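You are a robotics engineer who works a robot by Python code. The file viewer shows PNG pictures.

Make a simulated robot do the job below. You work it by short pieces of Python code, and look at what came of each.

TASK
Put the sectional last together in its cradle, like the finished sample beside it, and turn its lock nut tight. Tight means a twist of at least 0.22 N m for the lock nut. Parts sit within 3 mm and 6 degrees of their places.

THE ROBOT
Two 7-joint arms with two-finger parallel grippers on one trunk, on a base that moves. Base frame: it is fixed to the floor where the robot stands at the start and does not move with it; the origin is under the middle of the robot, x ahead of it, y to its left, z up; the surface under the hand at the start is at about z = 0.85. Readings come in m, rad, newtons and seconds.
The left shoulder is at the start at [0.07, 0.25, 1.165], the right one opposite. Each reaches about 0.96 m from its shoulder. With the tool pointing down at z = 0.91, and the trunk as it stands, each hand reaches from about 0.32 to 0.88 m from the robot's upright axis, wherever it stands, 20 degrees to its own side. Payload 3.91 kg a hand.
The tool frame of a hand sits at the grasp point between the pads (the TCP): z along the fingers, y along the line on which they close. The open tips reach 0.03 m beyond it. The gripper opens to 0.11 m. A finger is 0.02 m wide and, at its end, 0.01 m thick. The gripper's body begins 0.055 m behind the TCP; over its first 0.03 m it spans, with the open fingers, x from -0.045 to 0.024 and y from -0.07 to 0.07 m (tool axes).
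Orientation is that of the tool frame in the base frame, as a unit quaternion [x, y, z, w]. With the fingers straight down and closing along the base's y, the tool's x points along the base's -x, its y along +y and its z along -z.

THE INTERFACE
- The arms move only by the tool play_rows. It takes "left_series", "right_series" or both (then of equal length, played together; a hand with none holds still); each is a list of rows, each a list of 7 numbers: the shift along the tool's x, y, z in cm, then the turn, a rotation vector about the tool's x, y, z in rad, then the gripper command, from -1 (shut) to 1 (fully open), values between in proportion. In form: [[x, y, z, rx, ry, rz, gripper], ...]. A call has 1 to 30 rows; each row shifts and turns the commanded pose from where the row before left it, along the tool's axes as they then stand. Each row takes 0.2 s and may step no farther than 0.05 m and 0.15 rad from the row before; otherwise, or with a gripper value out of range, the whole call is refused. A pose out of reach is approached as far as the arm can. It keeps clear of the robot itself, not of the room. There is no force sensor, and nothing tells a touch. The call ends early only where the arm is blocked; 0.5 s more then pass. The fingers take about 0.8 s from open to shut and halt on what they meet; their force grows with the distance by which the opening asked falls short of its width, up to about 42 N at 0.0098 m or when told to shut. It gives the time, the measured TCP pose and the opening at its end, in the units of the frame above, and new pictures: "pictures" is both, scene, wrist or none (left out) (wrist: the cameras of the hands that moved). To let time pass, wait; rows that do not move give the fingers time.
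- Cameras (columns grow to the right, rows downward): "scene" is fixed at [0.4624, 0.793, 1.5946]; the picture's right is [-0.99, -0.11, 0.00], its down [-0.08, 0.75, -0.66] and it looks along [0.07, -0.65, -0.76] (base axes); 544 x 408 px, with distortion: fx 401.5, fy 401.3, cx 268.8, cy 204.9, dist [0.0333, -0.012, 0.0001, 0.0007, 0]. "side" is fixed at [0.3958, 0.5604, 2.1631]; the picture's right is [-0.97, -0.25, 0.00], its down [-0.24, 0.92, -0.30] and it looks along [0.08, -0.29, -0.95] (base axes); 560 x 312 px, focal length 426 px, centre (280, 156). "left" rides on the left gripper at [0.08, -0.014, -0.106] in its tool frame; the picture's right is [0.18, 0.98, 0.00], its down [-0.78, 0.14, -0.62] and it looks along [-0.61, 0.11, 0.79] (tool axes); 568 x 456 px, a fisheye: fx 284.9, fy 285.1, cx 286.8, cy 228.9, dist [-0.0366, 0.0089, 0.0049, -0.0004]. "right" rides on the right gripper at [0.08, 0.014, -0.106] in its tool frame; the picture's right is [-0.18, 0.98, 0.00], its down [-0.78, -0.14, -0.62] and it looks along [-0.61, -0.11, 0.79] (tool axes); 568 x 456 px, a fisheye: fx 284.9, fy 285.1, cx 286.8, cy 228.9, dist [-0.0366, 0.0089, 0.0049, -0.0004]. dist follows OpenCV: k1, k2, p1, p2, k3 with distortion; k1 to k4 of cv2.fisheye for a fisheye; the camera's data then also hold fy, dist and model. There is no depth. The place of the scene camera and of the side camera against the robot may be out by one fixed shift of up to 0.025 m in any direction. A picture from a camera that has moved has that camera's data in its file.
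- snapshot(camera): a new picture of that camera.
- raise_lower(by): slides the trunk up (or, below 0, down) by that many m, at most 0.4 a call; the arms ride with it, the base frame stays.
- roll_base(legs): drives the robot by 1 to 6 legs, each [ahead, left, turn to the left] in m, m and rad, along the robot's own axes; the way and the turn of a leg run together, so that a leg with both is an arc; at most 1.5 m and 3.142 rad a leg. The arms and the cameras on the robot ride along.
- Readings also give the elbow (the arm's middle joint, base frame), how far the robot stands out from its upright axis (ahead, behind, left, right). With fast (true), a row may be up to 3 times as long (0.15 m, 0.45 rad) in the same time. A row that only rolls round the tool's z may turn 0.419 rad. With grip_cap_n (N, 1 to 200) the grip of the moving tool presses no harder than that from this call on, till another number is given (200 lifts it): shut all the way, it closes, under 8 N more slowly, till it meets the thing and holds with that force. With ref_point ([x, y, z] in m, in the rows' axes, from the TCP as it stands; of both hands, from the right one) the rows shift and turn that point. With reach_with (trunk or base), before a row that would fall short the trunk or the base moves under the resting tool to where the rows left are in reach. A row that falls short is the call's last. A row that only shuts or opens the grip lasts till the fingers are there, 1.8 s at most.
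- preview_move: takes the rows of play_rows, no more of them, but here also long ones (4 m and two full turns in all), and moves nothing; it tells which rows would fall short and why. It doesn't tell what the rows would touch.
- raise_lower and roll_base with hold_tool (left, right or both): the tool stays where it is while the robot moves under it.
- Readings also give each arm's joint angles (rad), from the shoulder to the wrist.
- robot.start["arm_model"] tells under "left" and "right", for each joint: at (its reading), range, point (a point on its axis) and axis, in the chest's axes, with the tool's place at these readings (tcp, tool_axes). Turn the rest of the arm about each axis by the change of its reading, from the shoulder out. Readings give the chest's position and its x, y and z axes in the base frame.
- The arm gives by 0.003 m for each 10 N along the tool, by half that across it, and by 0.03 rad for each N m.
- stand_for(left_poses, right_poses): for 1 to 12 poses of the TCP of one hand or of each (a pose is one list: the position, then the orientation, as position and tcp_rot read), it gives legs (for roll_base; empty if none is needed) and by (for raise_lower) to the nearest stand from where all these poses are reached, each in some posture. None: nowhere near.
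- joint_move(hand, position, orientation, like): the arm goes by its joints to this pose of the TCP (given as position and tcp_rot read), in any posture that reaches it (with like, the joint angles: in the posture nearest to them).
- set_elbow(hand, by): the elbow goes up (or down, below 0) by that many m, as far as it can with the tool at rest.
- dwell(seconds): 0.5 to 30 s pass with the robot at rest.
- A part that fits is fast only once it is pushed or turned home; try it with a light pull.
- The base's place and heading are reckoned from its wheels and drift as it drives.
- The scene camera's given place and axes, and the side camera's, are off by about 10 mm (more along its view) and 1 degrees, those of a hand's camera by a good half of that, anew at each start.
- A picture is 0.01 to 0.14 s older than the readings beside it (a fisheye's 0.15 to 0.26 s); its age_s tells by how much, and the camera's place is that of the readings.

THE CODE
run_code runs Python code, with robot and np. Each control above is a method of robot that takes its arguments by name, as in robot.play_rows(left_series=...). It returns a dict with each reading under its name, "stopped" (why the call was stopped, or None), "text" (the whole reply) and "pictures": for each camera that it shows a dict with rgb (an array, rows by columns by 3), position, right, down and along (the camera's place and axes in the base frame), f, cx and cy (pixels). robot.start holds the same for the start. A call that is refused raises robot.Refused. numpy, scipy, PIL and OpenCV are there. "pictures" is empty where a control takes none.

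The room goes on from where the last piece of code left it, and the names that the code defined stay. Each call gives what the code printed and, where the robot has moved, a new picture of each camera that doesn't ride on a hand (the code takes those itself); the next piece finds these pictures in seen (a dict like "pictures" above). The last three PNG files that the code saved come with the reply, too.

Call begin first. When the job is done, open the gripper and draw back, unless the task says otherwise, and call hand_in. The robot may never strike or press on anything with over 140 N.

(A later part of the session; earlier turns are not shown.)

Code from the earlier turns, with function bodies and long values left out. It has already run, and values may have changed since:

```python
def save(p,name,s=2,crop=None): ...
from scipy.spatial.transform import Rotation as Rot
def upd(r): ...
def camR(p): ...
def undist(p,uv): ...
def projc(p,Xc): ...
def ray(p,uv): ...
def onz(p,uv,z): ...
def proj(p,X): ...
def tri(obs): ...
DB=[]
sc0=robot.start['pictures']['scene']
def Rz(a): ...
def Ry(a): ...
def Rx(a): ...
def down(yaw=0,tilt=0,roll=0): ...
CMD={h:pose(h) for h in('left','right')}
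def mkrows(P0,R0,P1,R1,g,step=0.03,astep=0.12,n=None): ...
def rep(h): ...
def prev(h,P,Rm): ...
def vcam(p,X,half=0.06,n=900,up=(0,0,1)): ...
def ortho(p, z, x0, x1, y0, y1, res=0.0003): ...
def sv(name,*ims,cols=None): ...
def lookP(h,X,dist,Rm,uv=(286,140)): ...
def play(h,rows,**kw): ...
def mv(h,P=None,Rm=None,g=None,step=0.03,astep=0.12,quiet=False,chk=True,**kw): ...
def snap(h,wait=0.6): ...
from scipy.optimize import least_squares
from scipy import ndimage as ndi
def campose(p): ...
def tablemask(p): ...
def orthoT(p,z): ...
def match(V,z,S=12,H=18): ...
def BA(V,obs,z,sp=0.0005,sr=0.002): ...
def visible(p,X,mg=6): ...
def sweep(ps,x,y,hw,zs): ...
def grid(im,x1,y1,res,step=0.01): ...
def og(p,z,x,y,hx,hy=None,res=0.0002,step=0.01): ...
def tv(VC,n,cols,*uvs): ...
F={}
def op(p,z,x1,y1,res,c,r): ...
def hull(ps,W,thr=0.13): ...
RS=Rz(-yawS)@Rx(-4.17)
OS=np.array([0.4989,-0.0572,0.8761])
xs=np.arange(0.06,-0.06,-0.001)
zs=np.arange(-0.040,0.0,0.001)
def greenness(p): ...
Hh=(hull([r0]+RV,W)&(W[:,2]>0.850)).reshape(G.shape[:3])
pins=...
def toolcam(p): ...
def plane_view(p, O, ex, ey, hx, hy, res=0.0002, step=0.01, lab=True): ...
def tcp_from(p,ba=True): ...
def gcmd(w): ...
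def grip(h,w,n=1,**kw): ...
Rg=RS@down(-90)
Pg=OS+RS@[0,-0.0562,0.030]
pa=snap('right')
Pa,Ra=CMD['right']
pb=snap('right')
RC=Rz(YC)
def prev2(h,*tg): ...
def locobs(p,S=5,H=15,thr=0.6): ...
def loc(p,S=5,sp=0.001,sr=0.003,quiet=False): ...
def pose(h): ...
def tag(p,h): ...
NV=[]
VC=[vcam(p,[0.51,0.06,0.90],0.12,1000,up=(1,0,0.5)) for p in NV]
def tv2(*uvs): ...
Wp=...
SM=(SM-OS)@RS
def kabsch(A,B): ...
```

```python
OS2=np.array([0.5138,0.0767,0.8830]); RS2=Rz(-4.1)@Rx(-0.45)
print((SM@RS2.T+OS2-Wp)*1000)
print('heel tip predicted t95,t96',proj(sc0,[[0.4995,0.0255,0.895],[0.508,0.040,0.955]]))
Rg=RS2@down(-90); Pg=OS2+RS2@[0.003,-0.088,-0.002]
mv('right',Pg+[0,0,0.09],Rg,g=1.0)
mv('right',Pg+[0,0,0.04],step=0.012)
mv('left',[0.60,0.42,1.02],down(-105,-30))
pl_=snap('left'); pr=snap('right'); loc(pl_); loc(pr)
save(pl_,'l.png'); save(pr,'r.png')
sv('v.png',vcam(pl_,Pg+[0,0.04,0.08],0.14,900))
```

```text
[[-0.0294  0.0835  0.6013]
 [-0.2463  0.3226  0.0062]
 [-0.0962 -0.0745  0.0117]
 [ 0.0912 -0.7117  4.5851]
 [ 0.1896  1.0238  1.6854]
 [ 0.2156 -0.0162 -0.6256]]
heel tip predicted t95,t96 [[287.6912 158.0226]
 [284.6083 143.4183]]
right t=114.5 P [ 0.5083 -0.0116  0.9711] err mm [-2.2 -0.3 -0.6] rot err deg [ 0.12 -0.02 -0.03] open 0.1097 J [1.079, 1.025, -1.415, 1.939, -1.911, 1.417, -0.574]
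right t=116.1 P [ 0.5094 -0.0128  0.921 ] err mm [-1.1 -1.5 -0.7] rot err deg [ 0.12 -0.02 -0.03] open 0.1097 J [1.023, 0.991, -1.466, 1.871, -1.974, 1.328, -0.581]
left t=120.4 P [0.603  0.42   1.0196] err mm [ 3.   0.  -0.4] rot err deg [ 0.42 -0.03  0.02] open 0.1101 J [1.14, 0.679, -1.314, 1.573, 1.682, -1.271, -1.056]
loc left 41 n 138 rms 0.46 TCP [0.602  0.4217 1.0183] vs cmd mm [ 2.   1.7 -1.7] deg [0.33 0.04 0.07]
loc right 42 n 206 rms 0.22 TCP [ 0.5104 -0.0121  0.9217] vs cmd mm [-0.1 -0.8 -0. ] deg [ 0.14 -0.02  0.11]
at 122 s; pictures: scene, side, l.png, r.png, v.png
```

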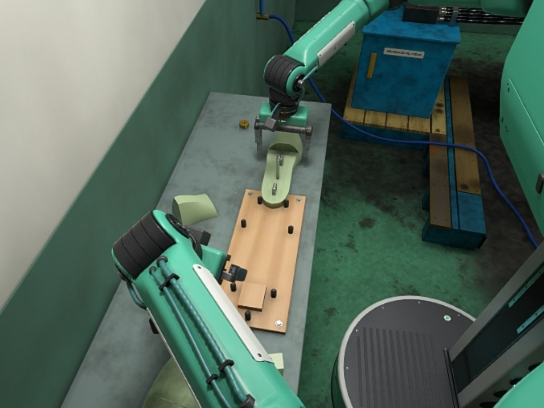

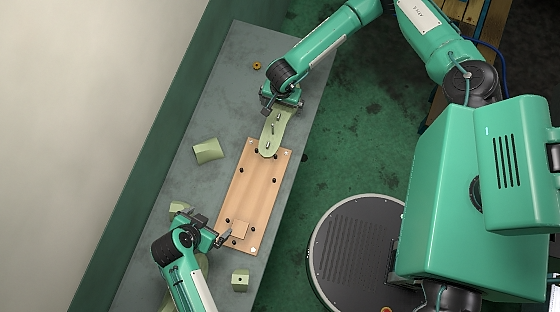

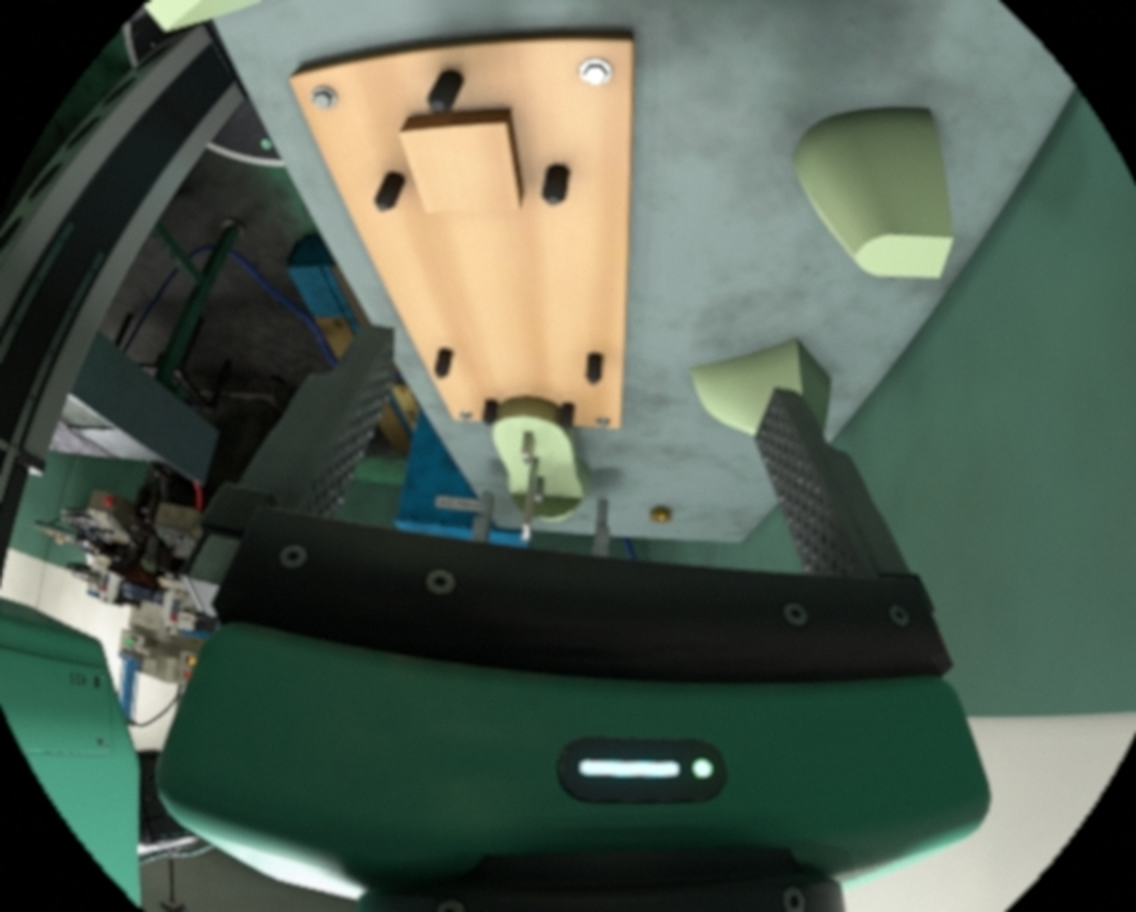

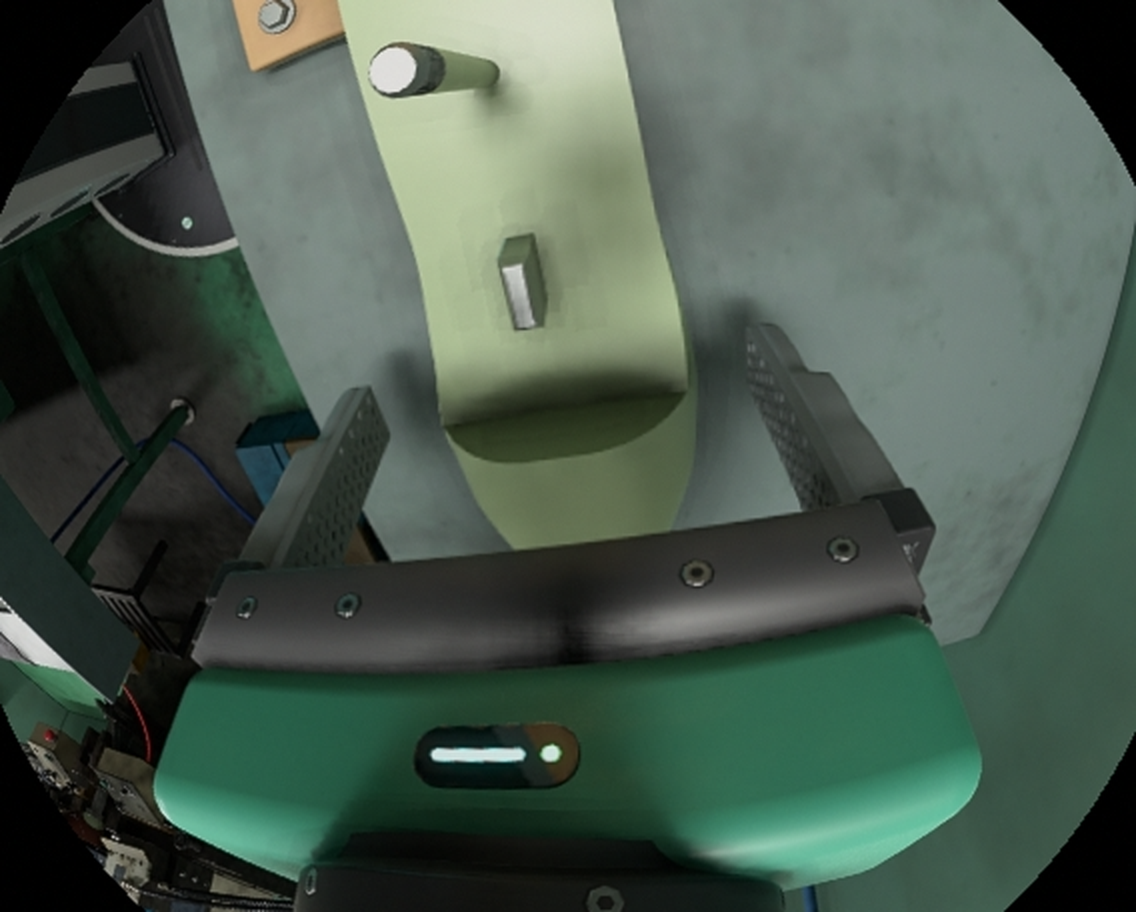

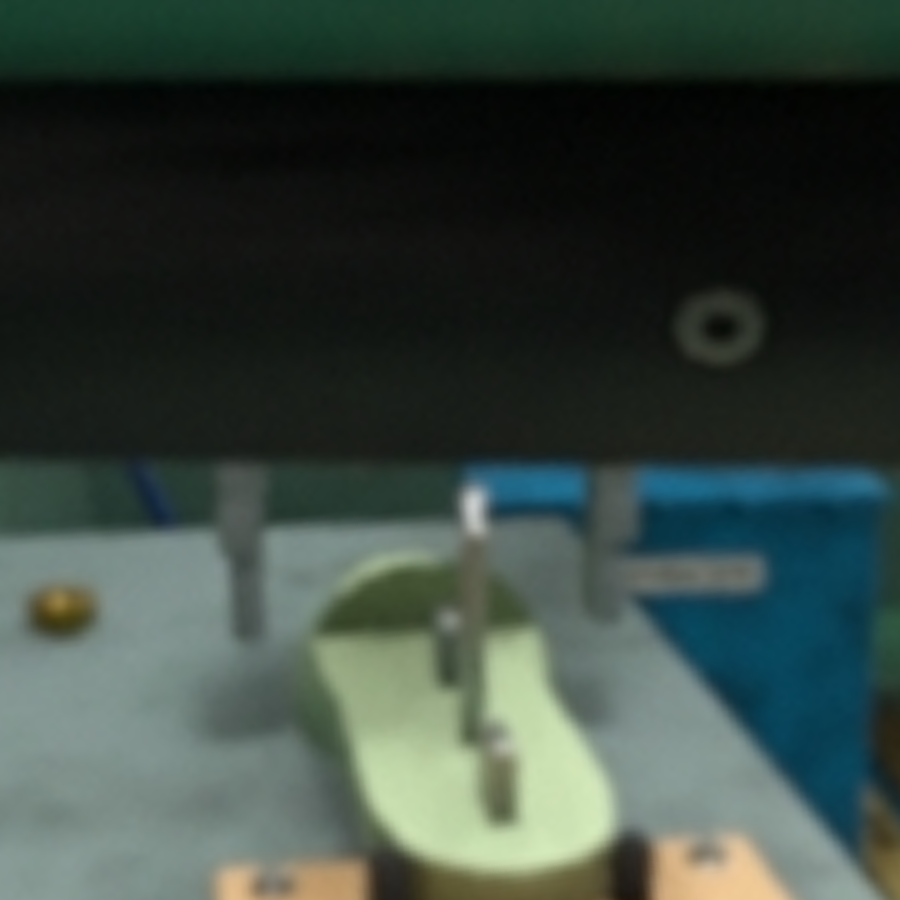

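```python
mv('right',Pg,step=0.007)
p0=snap('right'); loc(p0)
grip('right',0.0)
pa=snap('right'); loc(pa)
mv('right',Pg+[0,0,0.006],step=0.002)
pb=snap('right'); loc(pb); rep('right')
pc=snap('right',4.0); loc(pc); rep('right')
sv('v.png',p0,pa,pb,pc,cols=2)
sv('o.png',*[plane_view(toolcam(p),[0.04,0,-0.002],[0,1,0],[1,0,0],0.05,0.07,0.00025) for p in(p0,pa,pb,pc)])
```

```text
right t=123.8 P [ 0.5092 -0.0106  0.8807] err mm [-1.3  0.7 -1. ] rot err deg [ 0.12 -0.02 -0.03] open 0.1097 J [0.97, 0.955, -1.487, 1.806, -2.021, 1.265, -0.588]
loc right 43 n 163 rms 0.24 TCP [ 0.5114 -0.0102  0.8811] vs cmd mm [ 0.9  1.1 -0.5] deg [ 0.14 -0.02  0.13]
opening 0.0875
loc right 44 n 160 rms 0.23 TCP [ 0.5115 -0.0097  0.8821] vs cmd mm [1.  1.6 0.4] deg [0.19 0.08 0.23]
right t=127.2 P [ 0.5088 -0.0108  0.8854] err mm [-1.7  0.5 -2.3] rot err deg [ 0.04 -0.26 -0.11] open 0.0875 J [0.974, 0.96, -1.484, 1.819, -2.021, 1.272, -0.581]
loc right 45 n 165 rms 0.22 TCP [ 0.5109 -0.0101  0.8855] vs cmd mm [ 0.5  1.2 -2.1] deg [ 0.18 -0.23 -0.06]
right t=127.8 P [ 0.5088 -0.0108  0.8852] err mm [-1.7  0.5 -2.5] rot err deg [ 0.28 -0.19 -0.27] open 0.0875 J [0.974, 0.96, -1.484, 1.819, -2.021, 1.272, -0.581]
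loc right 46 n 168 rms 0.25 TCP [ 0.5109 -0.0101  0.8855] vs cmd mm [ 0.4  1.2 -2.2] deg [ 0.17 -0.21 -0.06]
right t=131.8 P [ 0.5088 -0.0107  0.8852] err mm [-1.7  0.6 -2.5] rot err deg [ 0.28 -0.19 -0.27] open 0.0875 J [0.974, 0.96, -1.484, 1.819, -2.021, 1.272, -0.581]
at 132 s; pictures: scene, side, v.png, o.png
```

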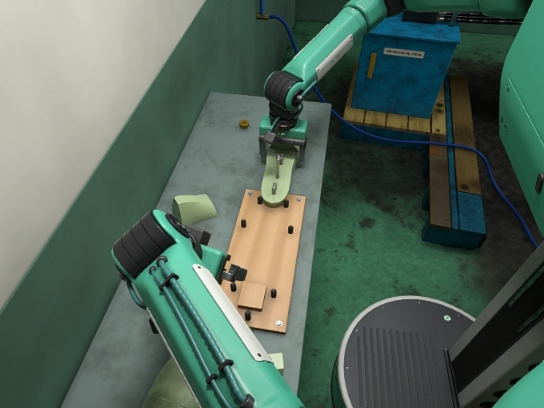

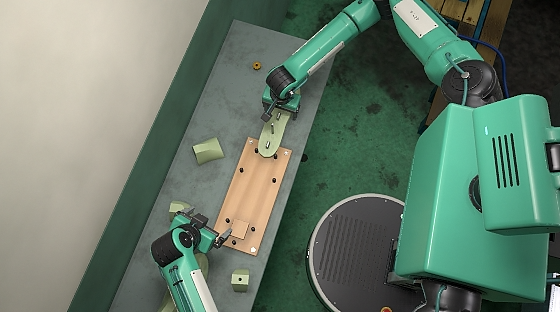

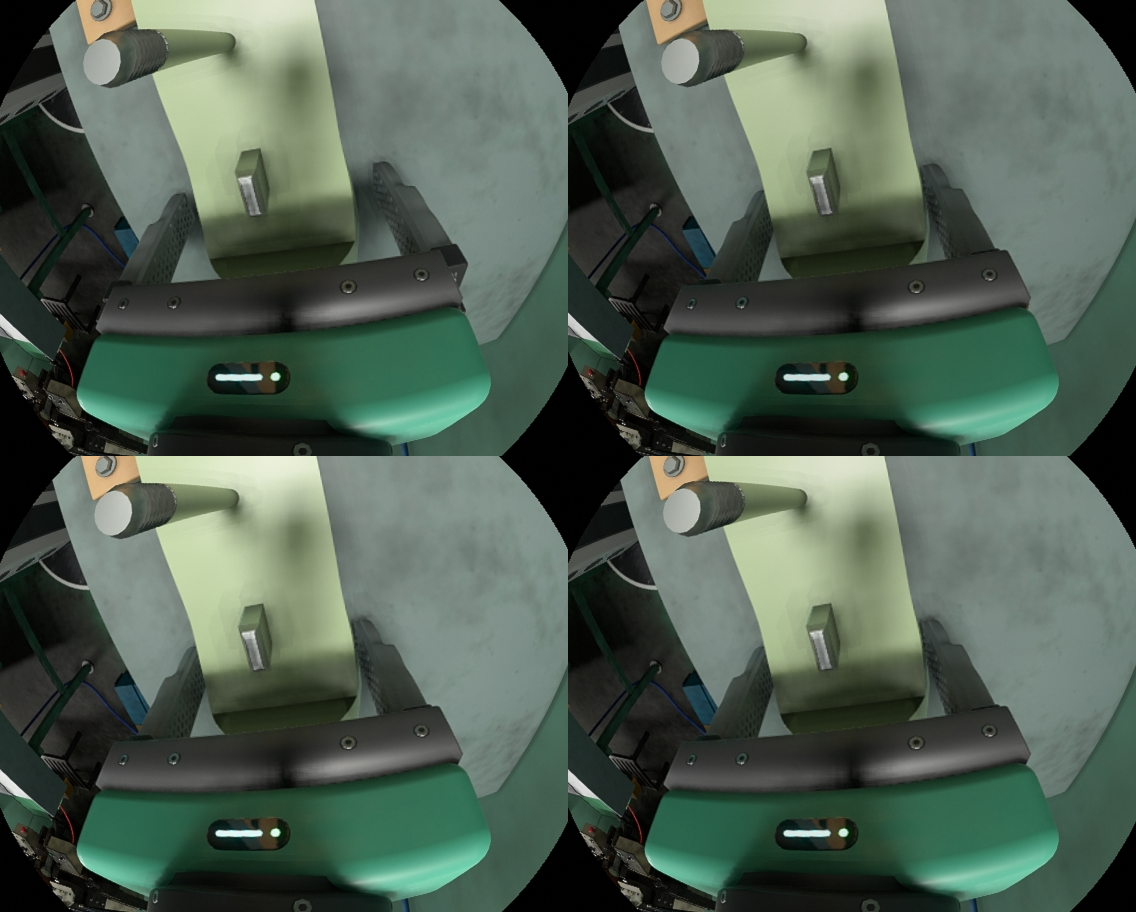

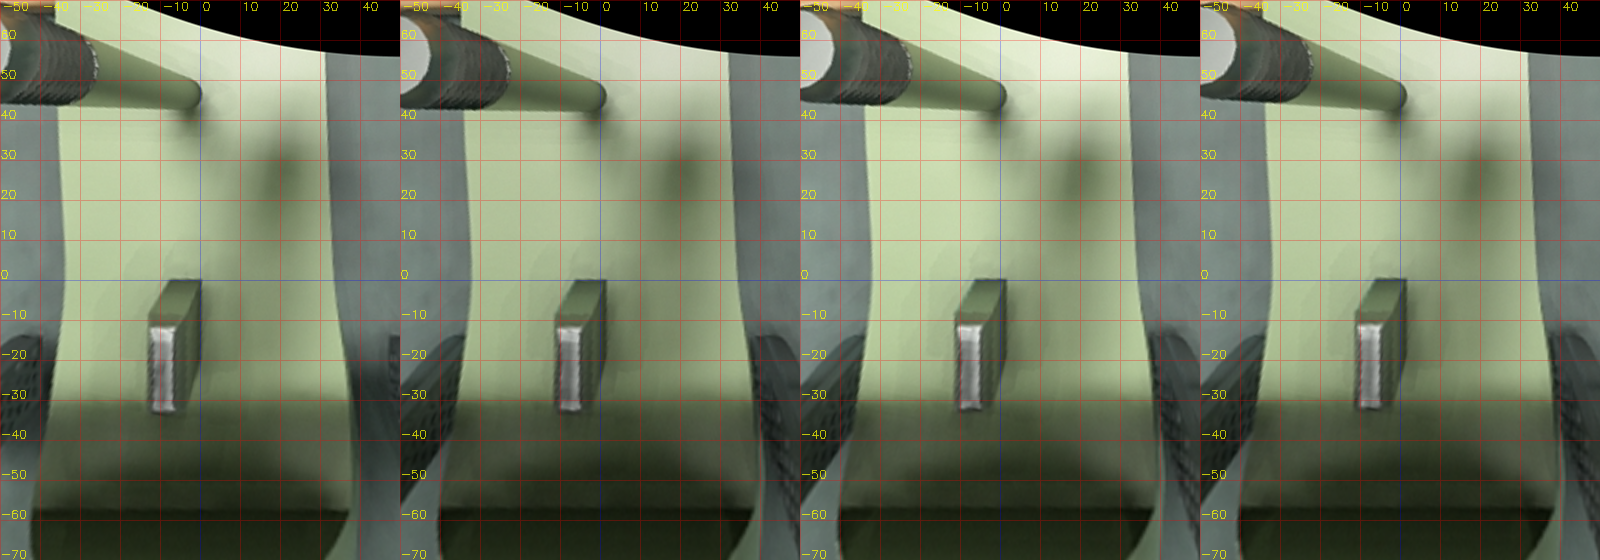

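```python
def studpx(p,c0=(112,57),r=32):
    x0=int(c0[0]-r);y0=max(0,int(c0[1]-r)); a=p['rgb'][y0:int(c0[1]+r),x0:int(c0[0]+r)].astype(float)
    m=(a.max(2)-a.min(2)<14)&(a.mean(2)>0.8*np.median(a[int(c0[1])-y0-4:int(c0[1])-y0+4,r-4:r+4].mean(2)))
    m=ndi.binary_opening(m,iterations=3); l,n=ndi.label(m); k=l[int(c0[1])-y0,r]
    cy,cx=ndi.center_of_mass(l==k); return np.round([cx+x0,cy+y0,np.sqrt((l==k).sum()/np.pi)],1)
print([studpx(p) for p in(p0,pa,pb,pc)])
S=[]
for dz in(0.018,0.036):
    mv('right',Pg+[0,0,dz],step=0.003); p=snap('right'); S.append(p); print(studpx(p)); loc(p)
sv('v.png',*S)
```

```text
[array([101.4,  61.9,  20.3]), array([111.7,  61. ,  20.4]), array([112.7,  57. ,  20.1]), array([113.2,  54.7,  20. ])]
right t=132.8 P [ 0.509  -0.0105  0.8951] err mm [-1.5  0.8 -4.6] rot err deg [ 0.04 -0.26  0.13] open 0.0875 J [0.988, 0.967, -1.475, 1.834, -2.009, 1.292, -0.581]
[116.9  42.1  18.5]
loc right 47 n 176 rms 0.22 TCP [ 0.5115 -0.0096  0.8967] vs cmd mm [ 1.   1.7 -3. ] deg [ 0.18 -0.19  0.23]
right t=135.0 P [ 0.5096 -0.0115  0.9188] err mm [-0.9 -0.2  1.1] rot err deg [ 0.2  -0.27 -0.11] open 0.0875 J [1.012, 0.984, -1.457, 1.869, -1.984, 1.328, -0.574]
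[117.2  40.1  18.1]
loc right 48 n 200 rms 0.24 TCP [ 0.512  -0.0097  0.9185] vs cmd mm [1.5 1.6 0.9] deg [ 0.17 -0.23 -0.03]
at 136 s; pictures: scene, side, v.png
```

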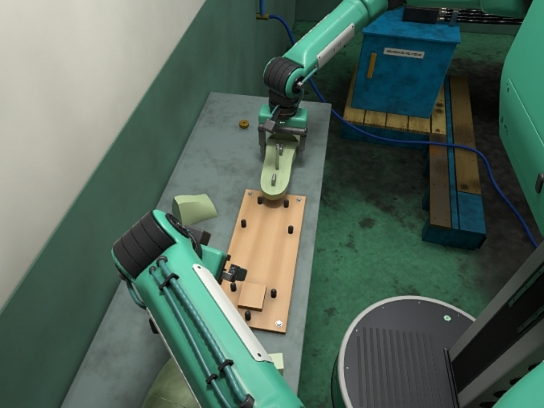

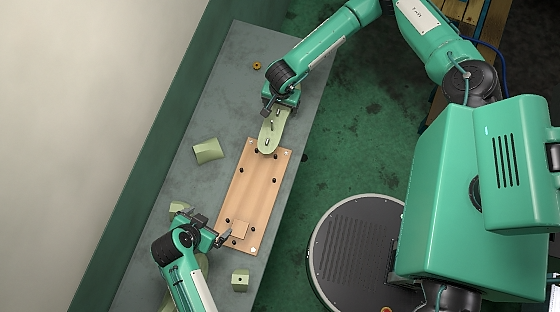

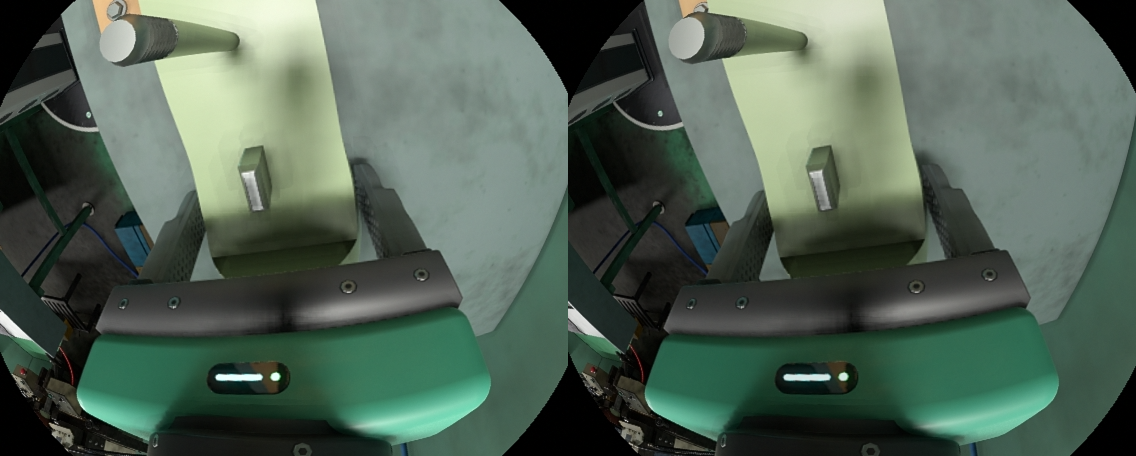

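```python
OC=np.r_[pins[0],0.8965]+RC@[0.0003,-0.0905,0]
Rp=RC@down(-90); Pp=OC+RC@[0.0022,-0.0865,-0.002]; print(Pp)
mv('right',[Pg[0],Pg[1],0.934],step=0.003); p=snap('right'); print(studpx(p,(117,40)))
mv('right',[0.516,0.06,0.934],Rp,step=0.008); p=snap('right'); print(studpx(p,(117,40)))
S=[p]
pl_=snap('left',0); loc(pl_)
sv('v.png',p,pl_)
```

```text
[0.5274 0.2612 0.8945]
right t=137.3 P [ 0.5094 -0.0098  0.933 ] err mm [-1.1  1.5 -1. ] rot err deg [ 0.2  -0.27 -0.2 ] open 0.0875 J [1.03, 0.995, -1.445, 1.894, -1.967, 1.354, -0.571]
[118.3  36.7  19.2]
right t=140.1 P [0.516  0.0609 0.935 ] err mm [0.  0.9 1. ] rot err deg [ 0.16 -0.17 -0.37] open 0.0875 J [1.056, 0.848, -1.466, 1.885, -1.988, 1.403, -0.449]
[118.9  35.3  19. ]
loc left 51 n 140 rms 0.42 TCP [0.6024 0.4219 1.0183] vs cmd mm [ 2.4  1.9 -1.7] deg [0.34 0.09 0.06]
at 141 s; pictures: scene, side, v.png
```

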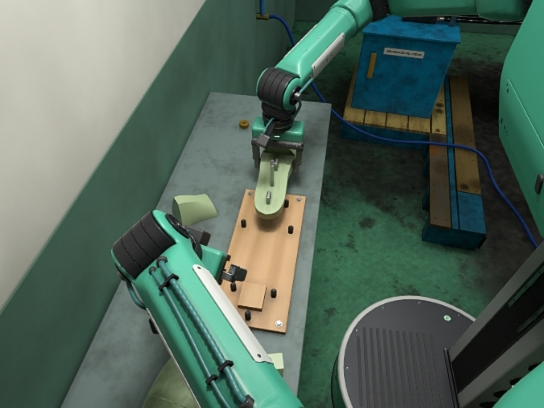

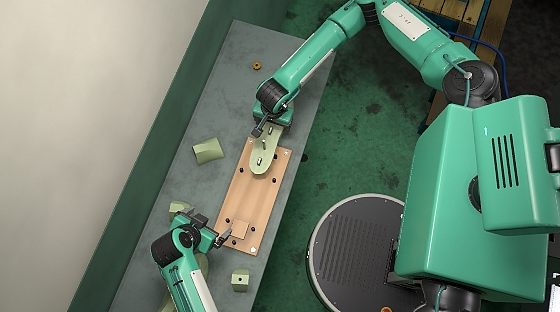

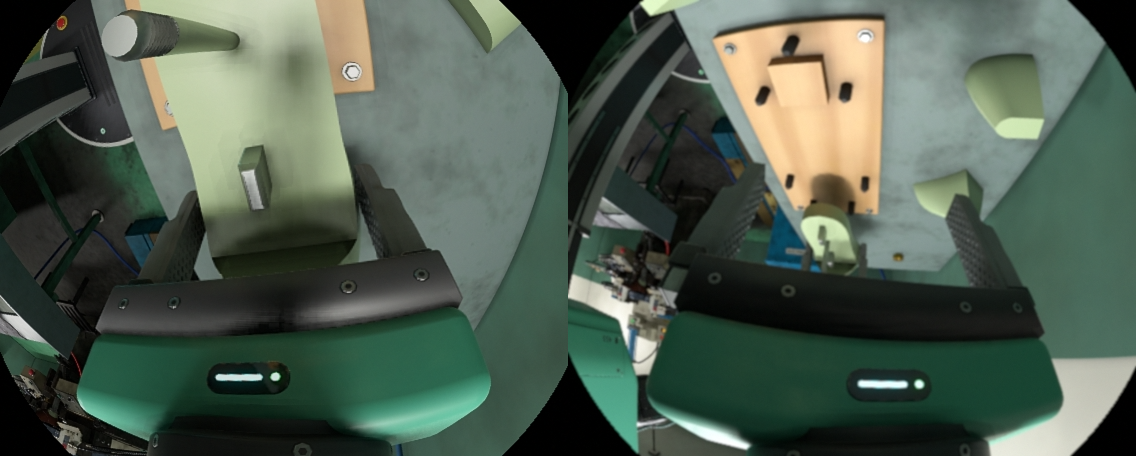

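```python
mv('left',[0.61,0.485,1.03],down(-110,-20))
Rp2=RC@Rx(2.0)@down(-90)
mv('right',[Pp[0],Pp[1],0.934],Rp2,step=0.012); p=snap('right'); print(studpx(p,(119,35))); loc(p)
pl_=snap('left',0); loc(pl_)
VC=[vcam(pl_,OC+[0,0,0.03],0.11,900),vcam(p,OC+[0,-0.03,0.06],0.07,900,up=(0,-1,0))]
sv('v.png',*VC); sv('r.png',p,pl_)
```

```text
left t=142.2 P [0.6114 0.485  1.0282] err mm [ 1.4  0.  -1.8] rot err deg [ 0.07 -0.01 -0.17] open 0.1101 J [1.213, 0.744, -1.356, 1.573, 1.627, -1.389, -1.155]
right t=146.6 P [0.5251 0.261  0.9329] err mm [-2.3 -0.2 -1.1] rot err deg [ 0.02 -0.18 -0.13] open 0.0875 J [1.07, 0.401, -1.477, 1.702, -2.04, 1.485, -0.218]
[119.5  32.5  19.2]
loc right 52 n 111 rms 0.26 TCP [0.5272 0.2628 0.934 ] vs cmd mm [-0.2  1.6  0. ] deg [ 0.18 -0.06  0.02]
loc left 53 n 173 rms 0.44 TCP [0.6111 0.4877 1.0284] vs cmd mm [ 1.1  2.7 -1.6] deg [-0.13  0.04 -0.04]
at 147 s; pictures: scene, side, v.png, r.png
```

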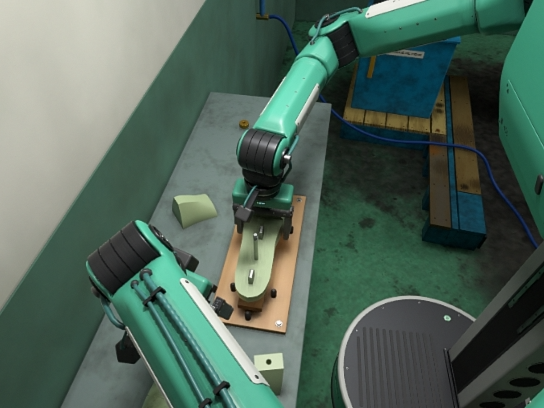

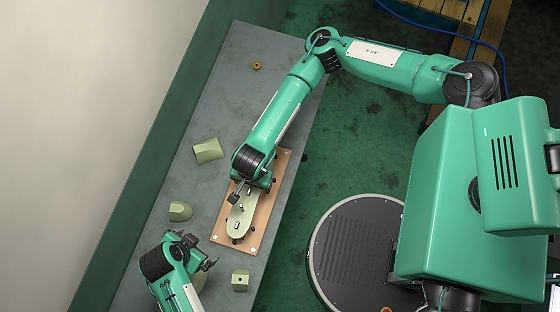

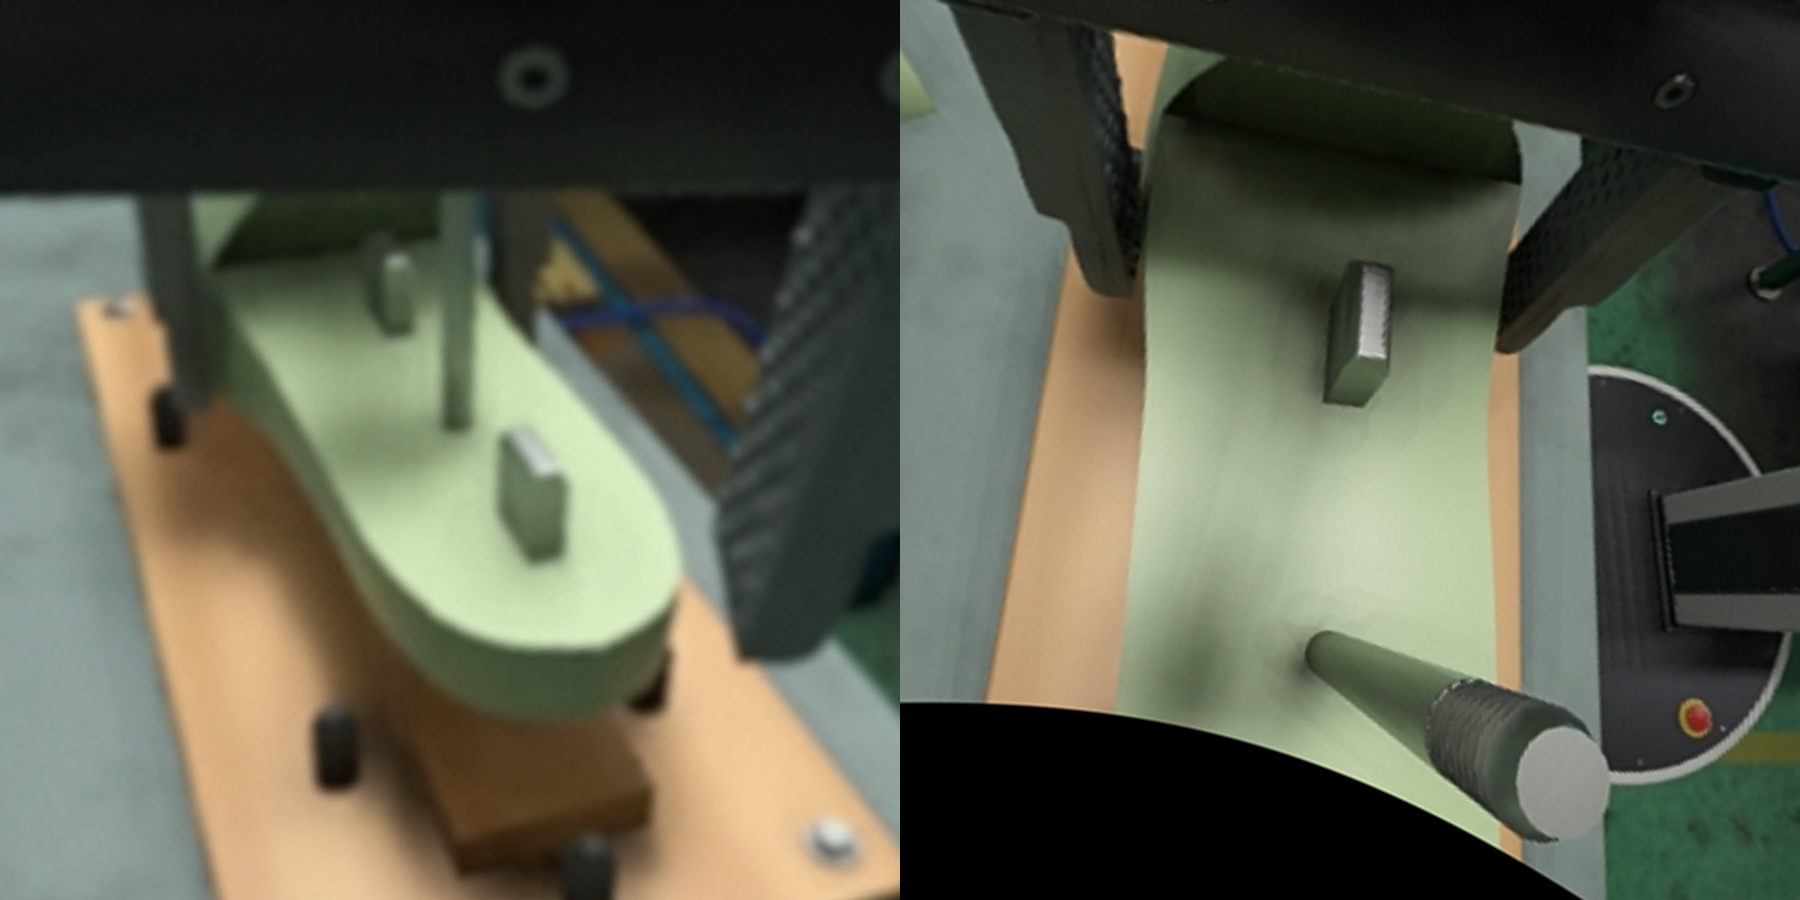

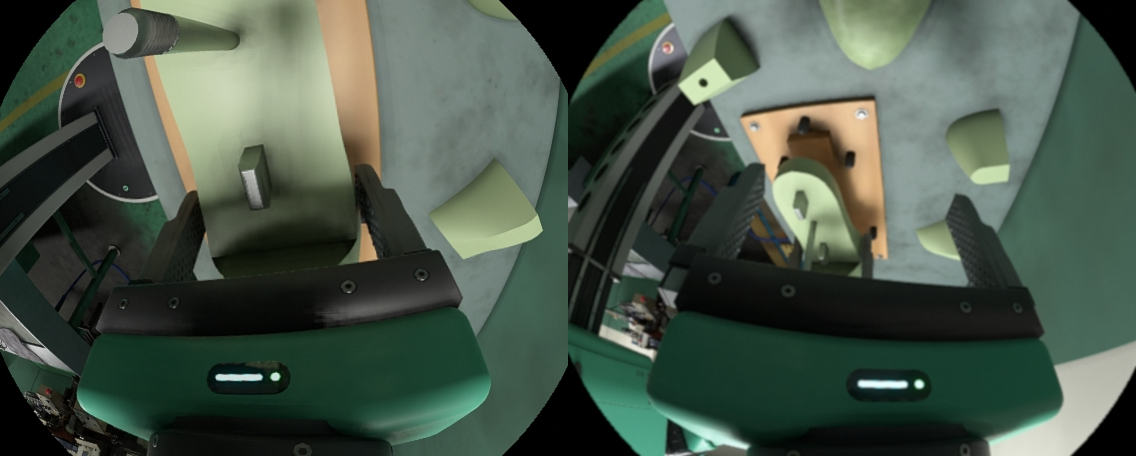

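```python
SP=dict(st=[0,0,.078],sb=[0,0,0],kh=[0,.0461,.0205],kf=[0,-.0562,.0205],ht=[0,.0829,0],cf=[.0405,-.103,0],cn=[-.0378,-.103,0])
def fitpose(obs,t0,R0,sp=0.02,sr=0.2):
    def f(x):
        Rm=Rot.from_rotvec(x[3:]).as_matrix()@R0; e=[]
        for p,X,uv,w in obs:
            o,d=ray(p,uv); v=Rm@np.array(X)+t0+x[:3]-o; e+=list(np.cross(v/np.linalg.norm(v),d[0])*285*w)
        return np.r_[e,x[:3]/sp,x[3:]/sr]
    s=least_squares(f,np.zeros(6),x_scale=0.001); x=s.x; Rm=Rot.from_rotvec(x[3:]).as_matrix()@R0
    print('res px',np.round(np.linalg.norm(s.fun[:-6].reshape(-1,3),axis=1),1),'t',t0+x[:3],'ZYX',np.round(Rot.from_matrix(Rm).as_euler('ZYX',degrees=True),2))
    return t0+x[:3],Rm
obs=[(VC[0],SP['kh'],(531,452),1),(VC[0],SP['sb'],(457,421),1),(VC[0],SP['kf'],(389,254),1),(VC[0],SP['ht'],(622,643),.5),(VC[1],SP['st'],(662,783),.5),(VC[1],SP['sb'],(425,652),1),(VC[1],SP['kf'],(475,311),1),(VC[1],SP['cf'],(266,113),.3),(VC[1],SP['cn'],(621,183),.3)]
tS,RSn=fitpose(obs,OC+[0,0,0.04],RC); print(OC)
```

```text
res px [0.4 0.6 0.8 2.6 0.3 1.5 1.  0.1 0.3] t [0.5295 0.3496 0.9348] ZYX [-3.43  0.2  -0.53]
[0.5303 0.3476 0.8965]
at 147 s; pictures: none, as the robot has not moved
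```

```python
P,Rm=CMD['right']
P1=P+[0.0008,-0.002,0]; Rm=Rx(0.5)@Rm
mv('right',P1+[0,0,-0.02],Rm,step=0.004)
mv('right',P1+[0,0,-0.032],step=0.003); p=snap('right'); print(studpx(p,(119,33))); loc(p)
mv('right',P1+[0,0,-0.0405],step=0.002); p=snap('right'); print(studpx(p,(119,33))); loc(p)
pl_=snap('left',0); loc(pl_)
VC=[vcam(pl_,OC+[0,0,0.03],0.11,900),vcam(p,OC+[0,-0.03,0.02],0.07,900,up=(0,-1,0))]
sv('v.png',*VC)
```

```text
right t=148.7 P [0.529  0.2587 0.9137] err mm [ 0.8 -0.5 -0.3] rot err deg [ 0.1   0.04 -0.12] open 0.0875 J [1.047, 0.401, -1.487, 1.667, -2.054, 1.449, -0.244]
right t=149.8 P [0.5277 0.258  0.9019] err mm [-0.5 -1.2 -0.1] rot err deg [ 0.02  0.13 -0.12] open 0.0875 J [1.033, 0.398, -1.496, 1.651, -2.066, 1.433, -0.248]
[121.4  25.5  18.8]
loc right 54 n 85 rms 0.24 TCP [0.5297 0.2597 0.9027] vs cmd mm [1.5 0.5 0.7] deg [0.12 0.04 0.04]
right t=151.6 P [0.5292 0.2596 0.8951] err mm [1.  0.4 1.6] rot err deg [ 0.5  -0.05 -0.13] open 0.0875 J [1.025, 0.394, -1.499, 1.639, -2.075, 1.414, -0.257]
[120.9  30.1  18.4]
loc right 55 n 77 rms 0.25 TCP [0.5297 0.2602 0.895 ] vs cmd mm [1.4 1.1 1.5] deg [0.37 0.01 0.12]
loc left 56 n 177 rms 0.43 TCP [0.6111 0.4877 1.0285] vs cmd mm [ 1.1  2.7 -1.5] deg [-0.11  0.08 -0.03]
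at 152 s; pictures: scene, side, v.png
```

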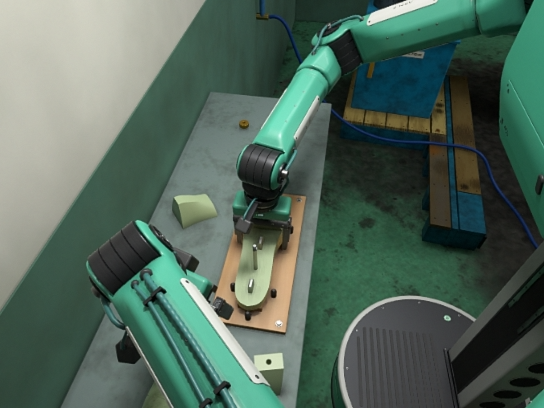

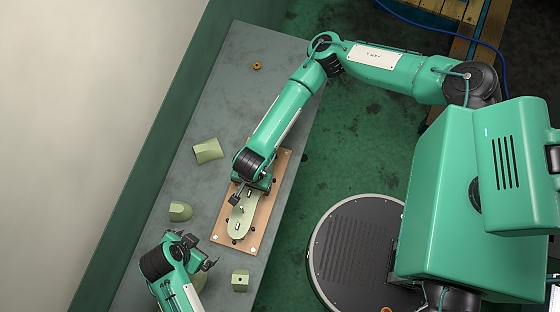

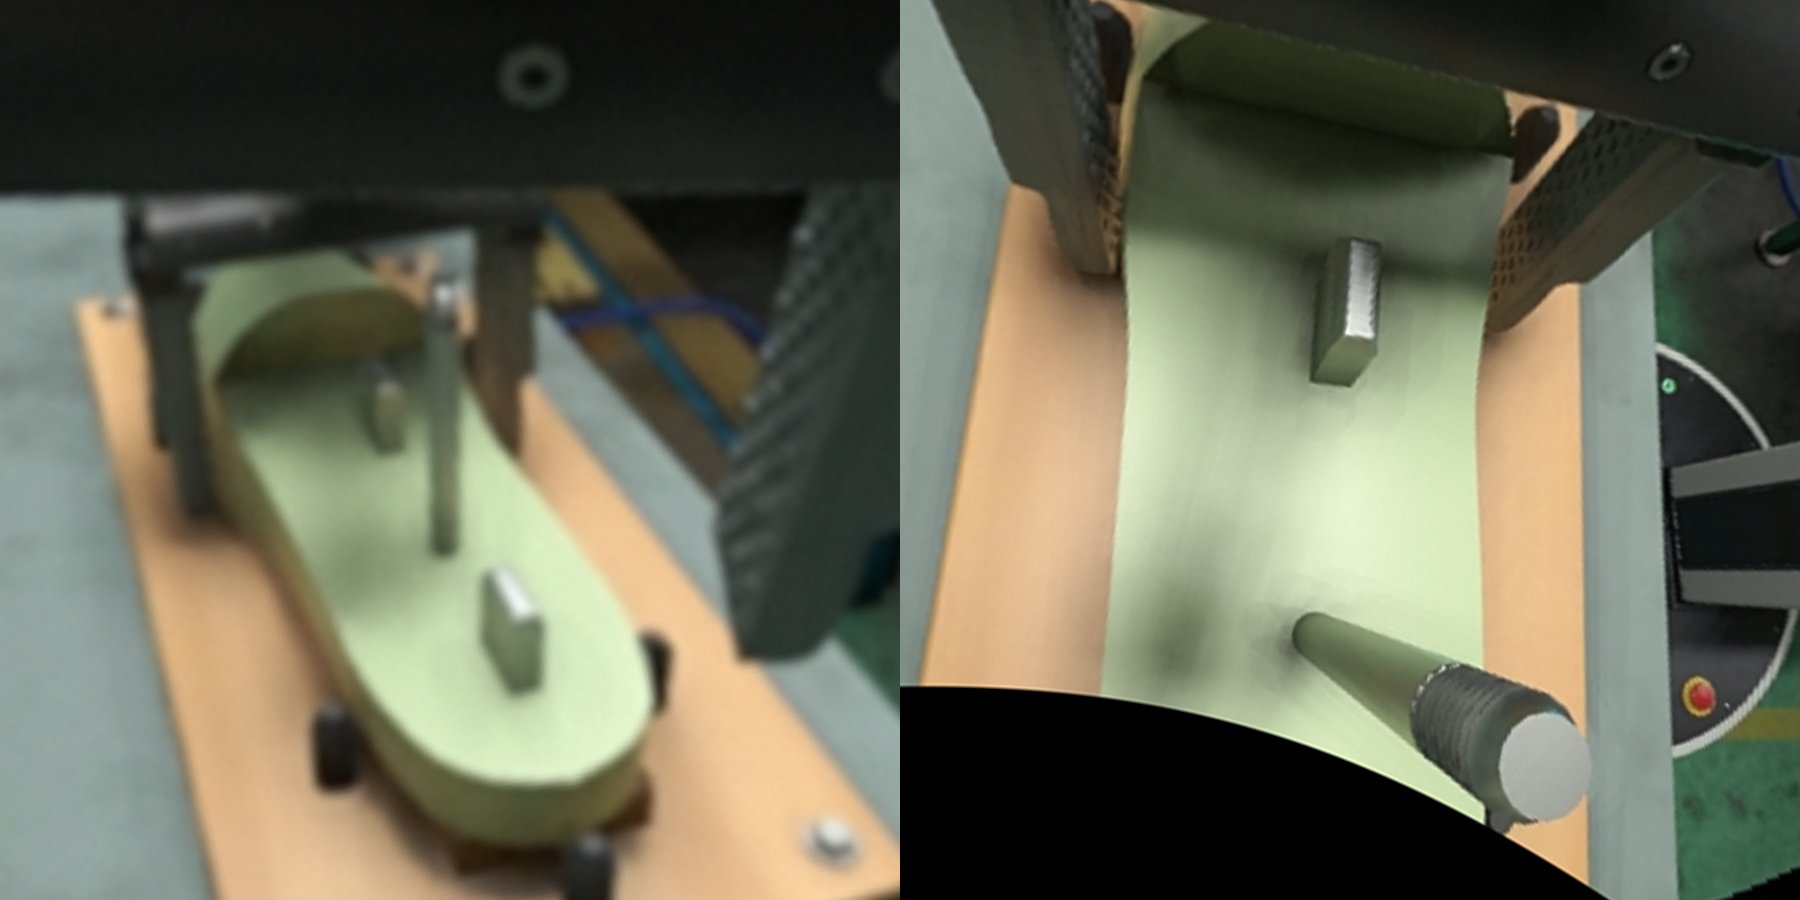

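```python
grip('right',0.11)
P,Rm=CMD['right']
mv('right',P+[0,0,0.06],step=0.008)
mv('right',P+[0,0,0.12],step=0.02)
mv('left',[0.55,0.60,1.10],down(-40,0))
NV=[]
for X,dist,yaw,tilt in (((0.53,0.31,0.90),0.24,-93,10),((0.53,0.30,0.90),0.24,-3,15),((0.53,0.30,0.90),0.26,-3,-25)):
    Rm=down(yaw,tilt); P=lookP('right',X,dist,Rm); print(P)
    mv('right',P,Rm); p=snap('right'); loc(p); NV.append(p)
VC=[vcam(p,[0.53,0.33,0.92],0.12,1000,up=(1,0,0.5)) for p in NV]
sv('v.png',*[v['rgb'][200:800] for v in VC],cols=1)
sv('o.png',og(NV[1],0.88,0.526,0.28,0.08,0.18,0.00025))
```

```text
opening 0.1096
right t=155.0 P [0.5272 0.2607 0.9534] err mm [-1.   1.5 -0.1] rot err deg [ 0.26  0.04 -0.12] open 0.1096 J [1.093, 0.412, -1.457, 1.726, -2.009, 1.506, -0.215]
right t=155.9 P [0.5282 0.259  1.0146] err mm [-0.  -0.2  1.1] rot err deg [ 0.26  0.04 -0.12] open 0.1096 J [1.166, 0.422, -1.405, 1.791, -1.927, 1.593, -0.182]
left t=159.1 P [0.5501 0.6002 1.1022] err mm [0.1 0.2 2.2] rot err deg [ 0.22 -0.08 -0.13] open 0.1101 J [1.314, 1.007, -1.354, 1.899, 1.435, -1.613, 0.173]
[0.5304 0.2901 1.0178]
right t=160.1 P [0.5314 0.2894 1.0174] err mm [ 1.  -0.7 -0.4] rot err deg [ 0.14 -0.31  0.04] open 0.1096 J [1.141, 0.4, -1.361, 1.782, -1.925, 1.504, -0.195]
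loc right 57 n 115 rms 0.31 TCP [0.5319 0.291  1.0193] vs cmd mm [1.5 0.9 1.5] deg [ 0.49 -0.26  0.06]
[0.5601 0.2998 1.0156]
right t=163.9 P [0.5612 0.3008 1.0156] err mm [1.1 1.  0. ] rot err deg [-0.15  0.06  0.13] open 0.1096 J [1.262, 0.246, -1.456, 1.436, -1.627, 1.653, -1.906]
loc right 58 n 265 rms 0.34 TCP [0.5615 0.303  1.0171] vs cmd mm [1.4 3.1 1.5] deg [-0.03  0.13  0.14]
[0.4649 0.3061 1.022 ]
right t=166.2 P [0.464  0.3041 1.0232] err mm [-0.9 -2.   1.2] rot err deg [-0.03 -0.07 -0.06] open 0.1096 J [1.302, 0.298, -1.691, 2.066, -2.316, 1.644, -1.299]
loc right 59 n 156 rms 0.38 TCP [0.4653 0.3059 1.0243] vs cmd mm [ 0.4 -0.2  2.2] deg [-0.04  0.01  0.11]
at 167 s; pictures: scene, side, v.png, o.png
```

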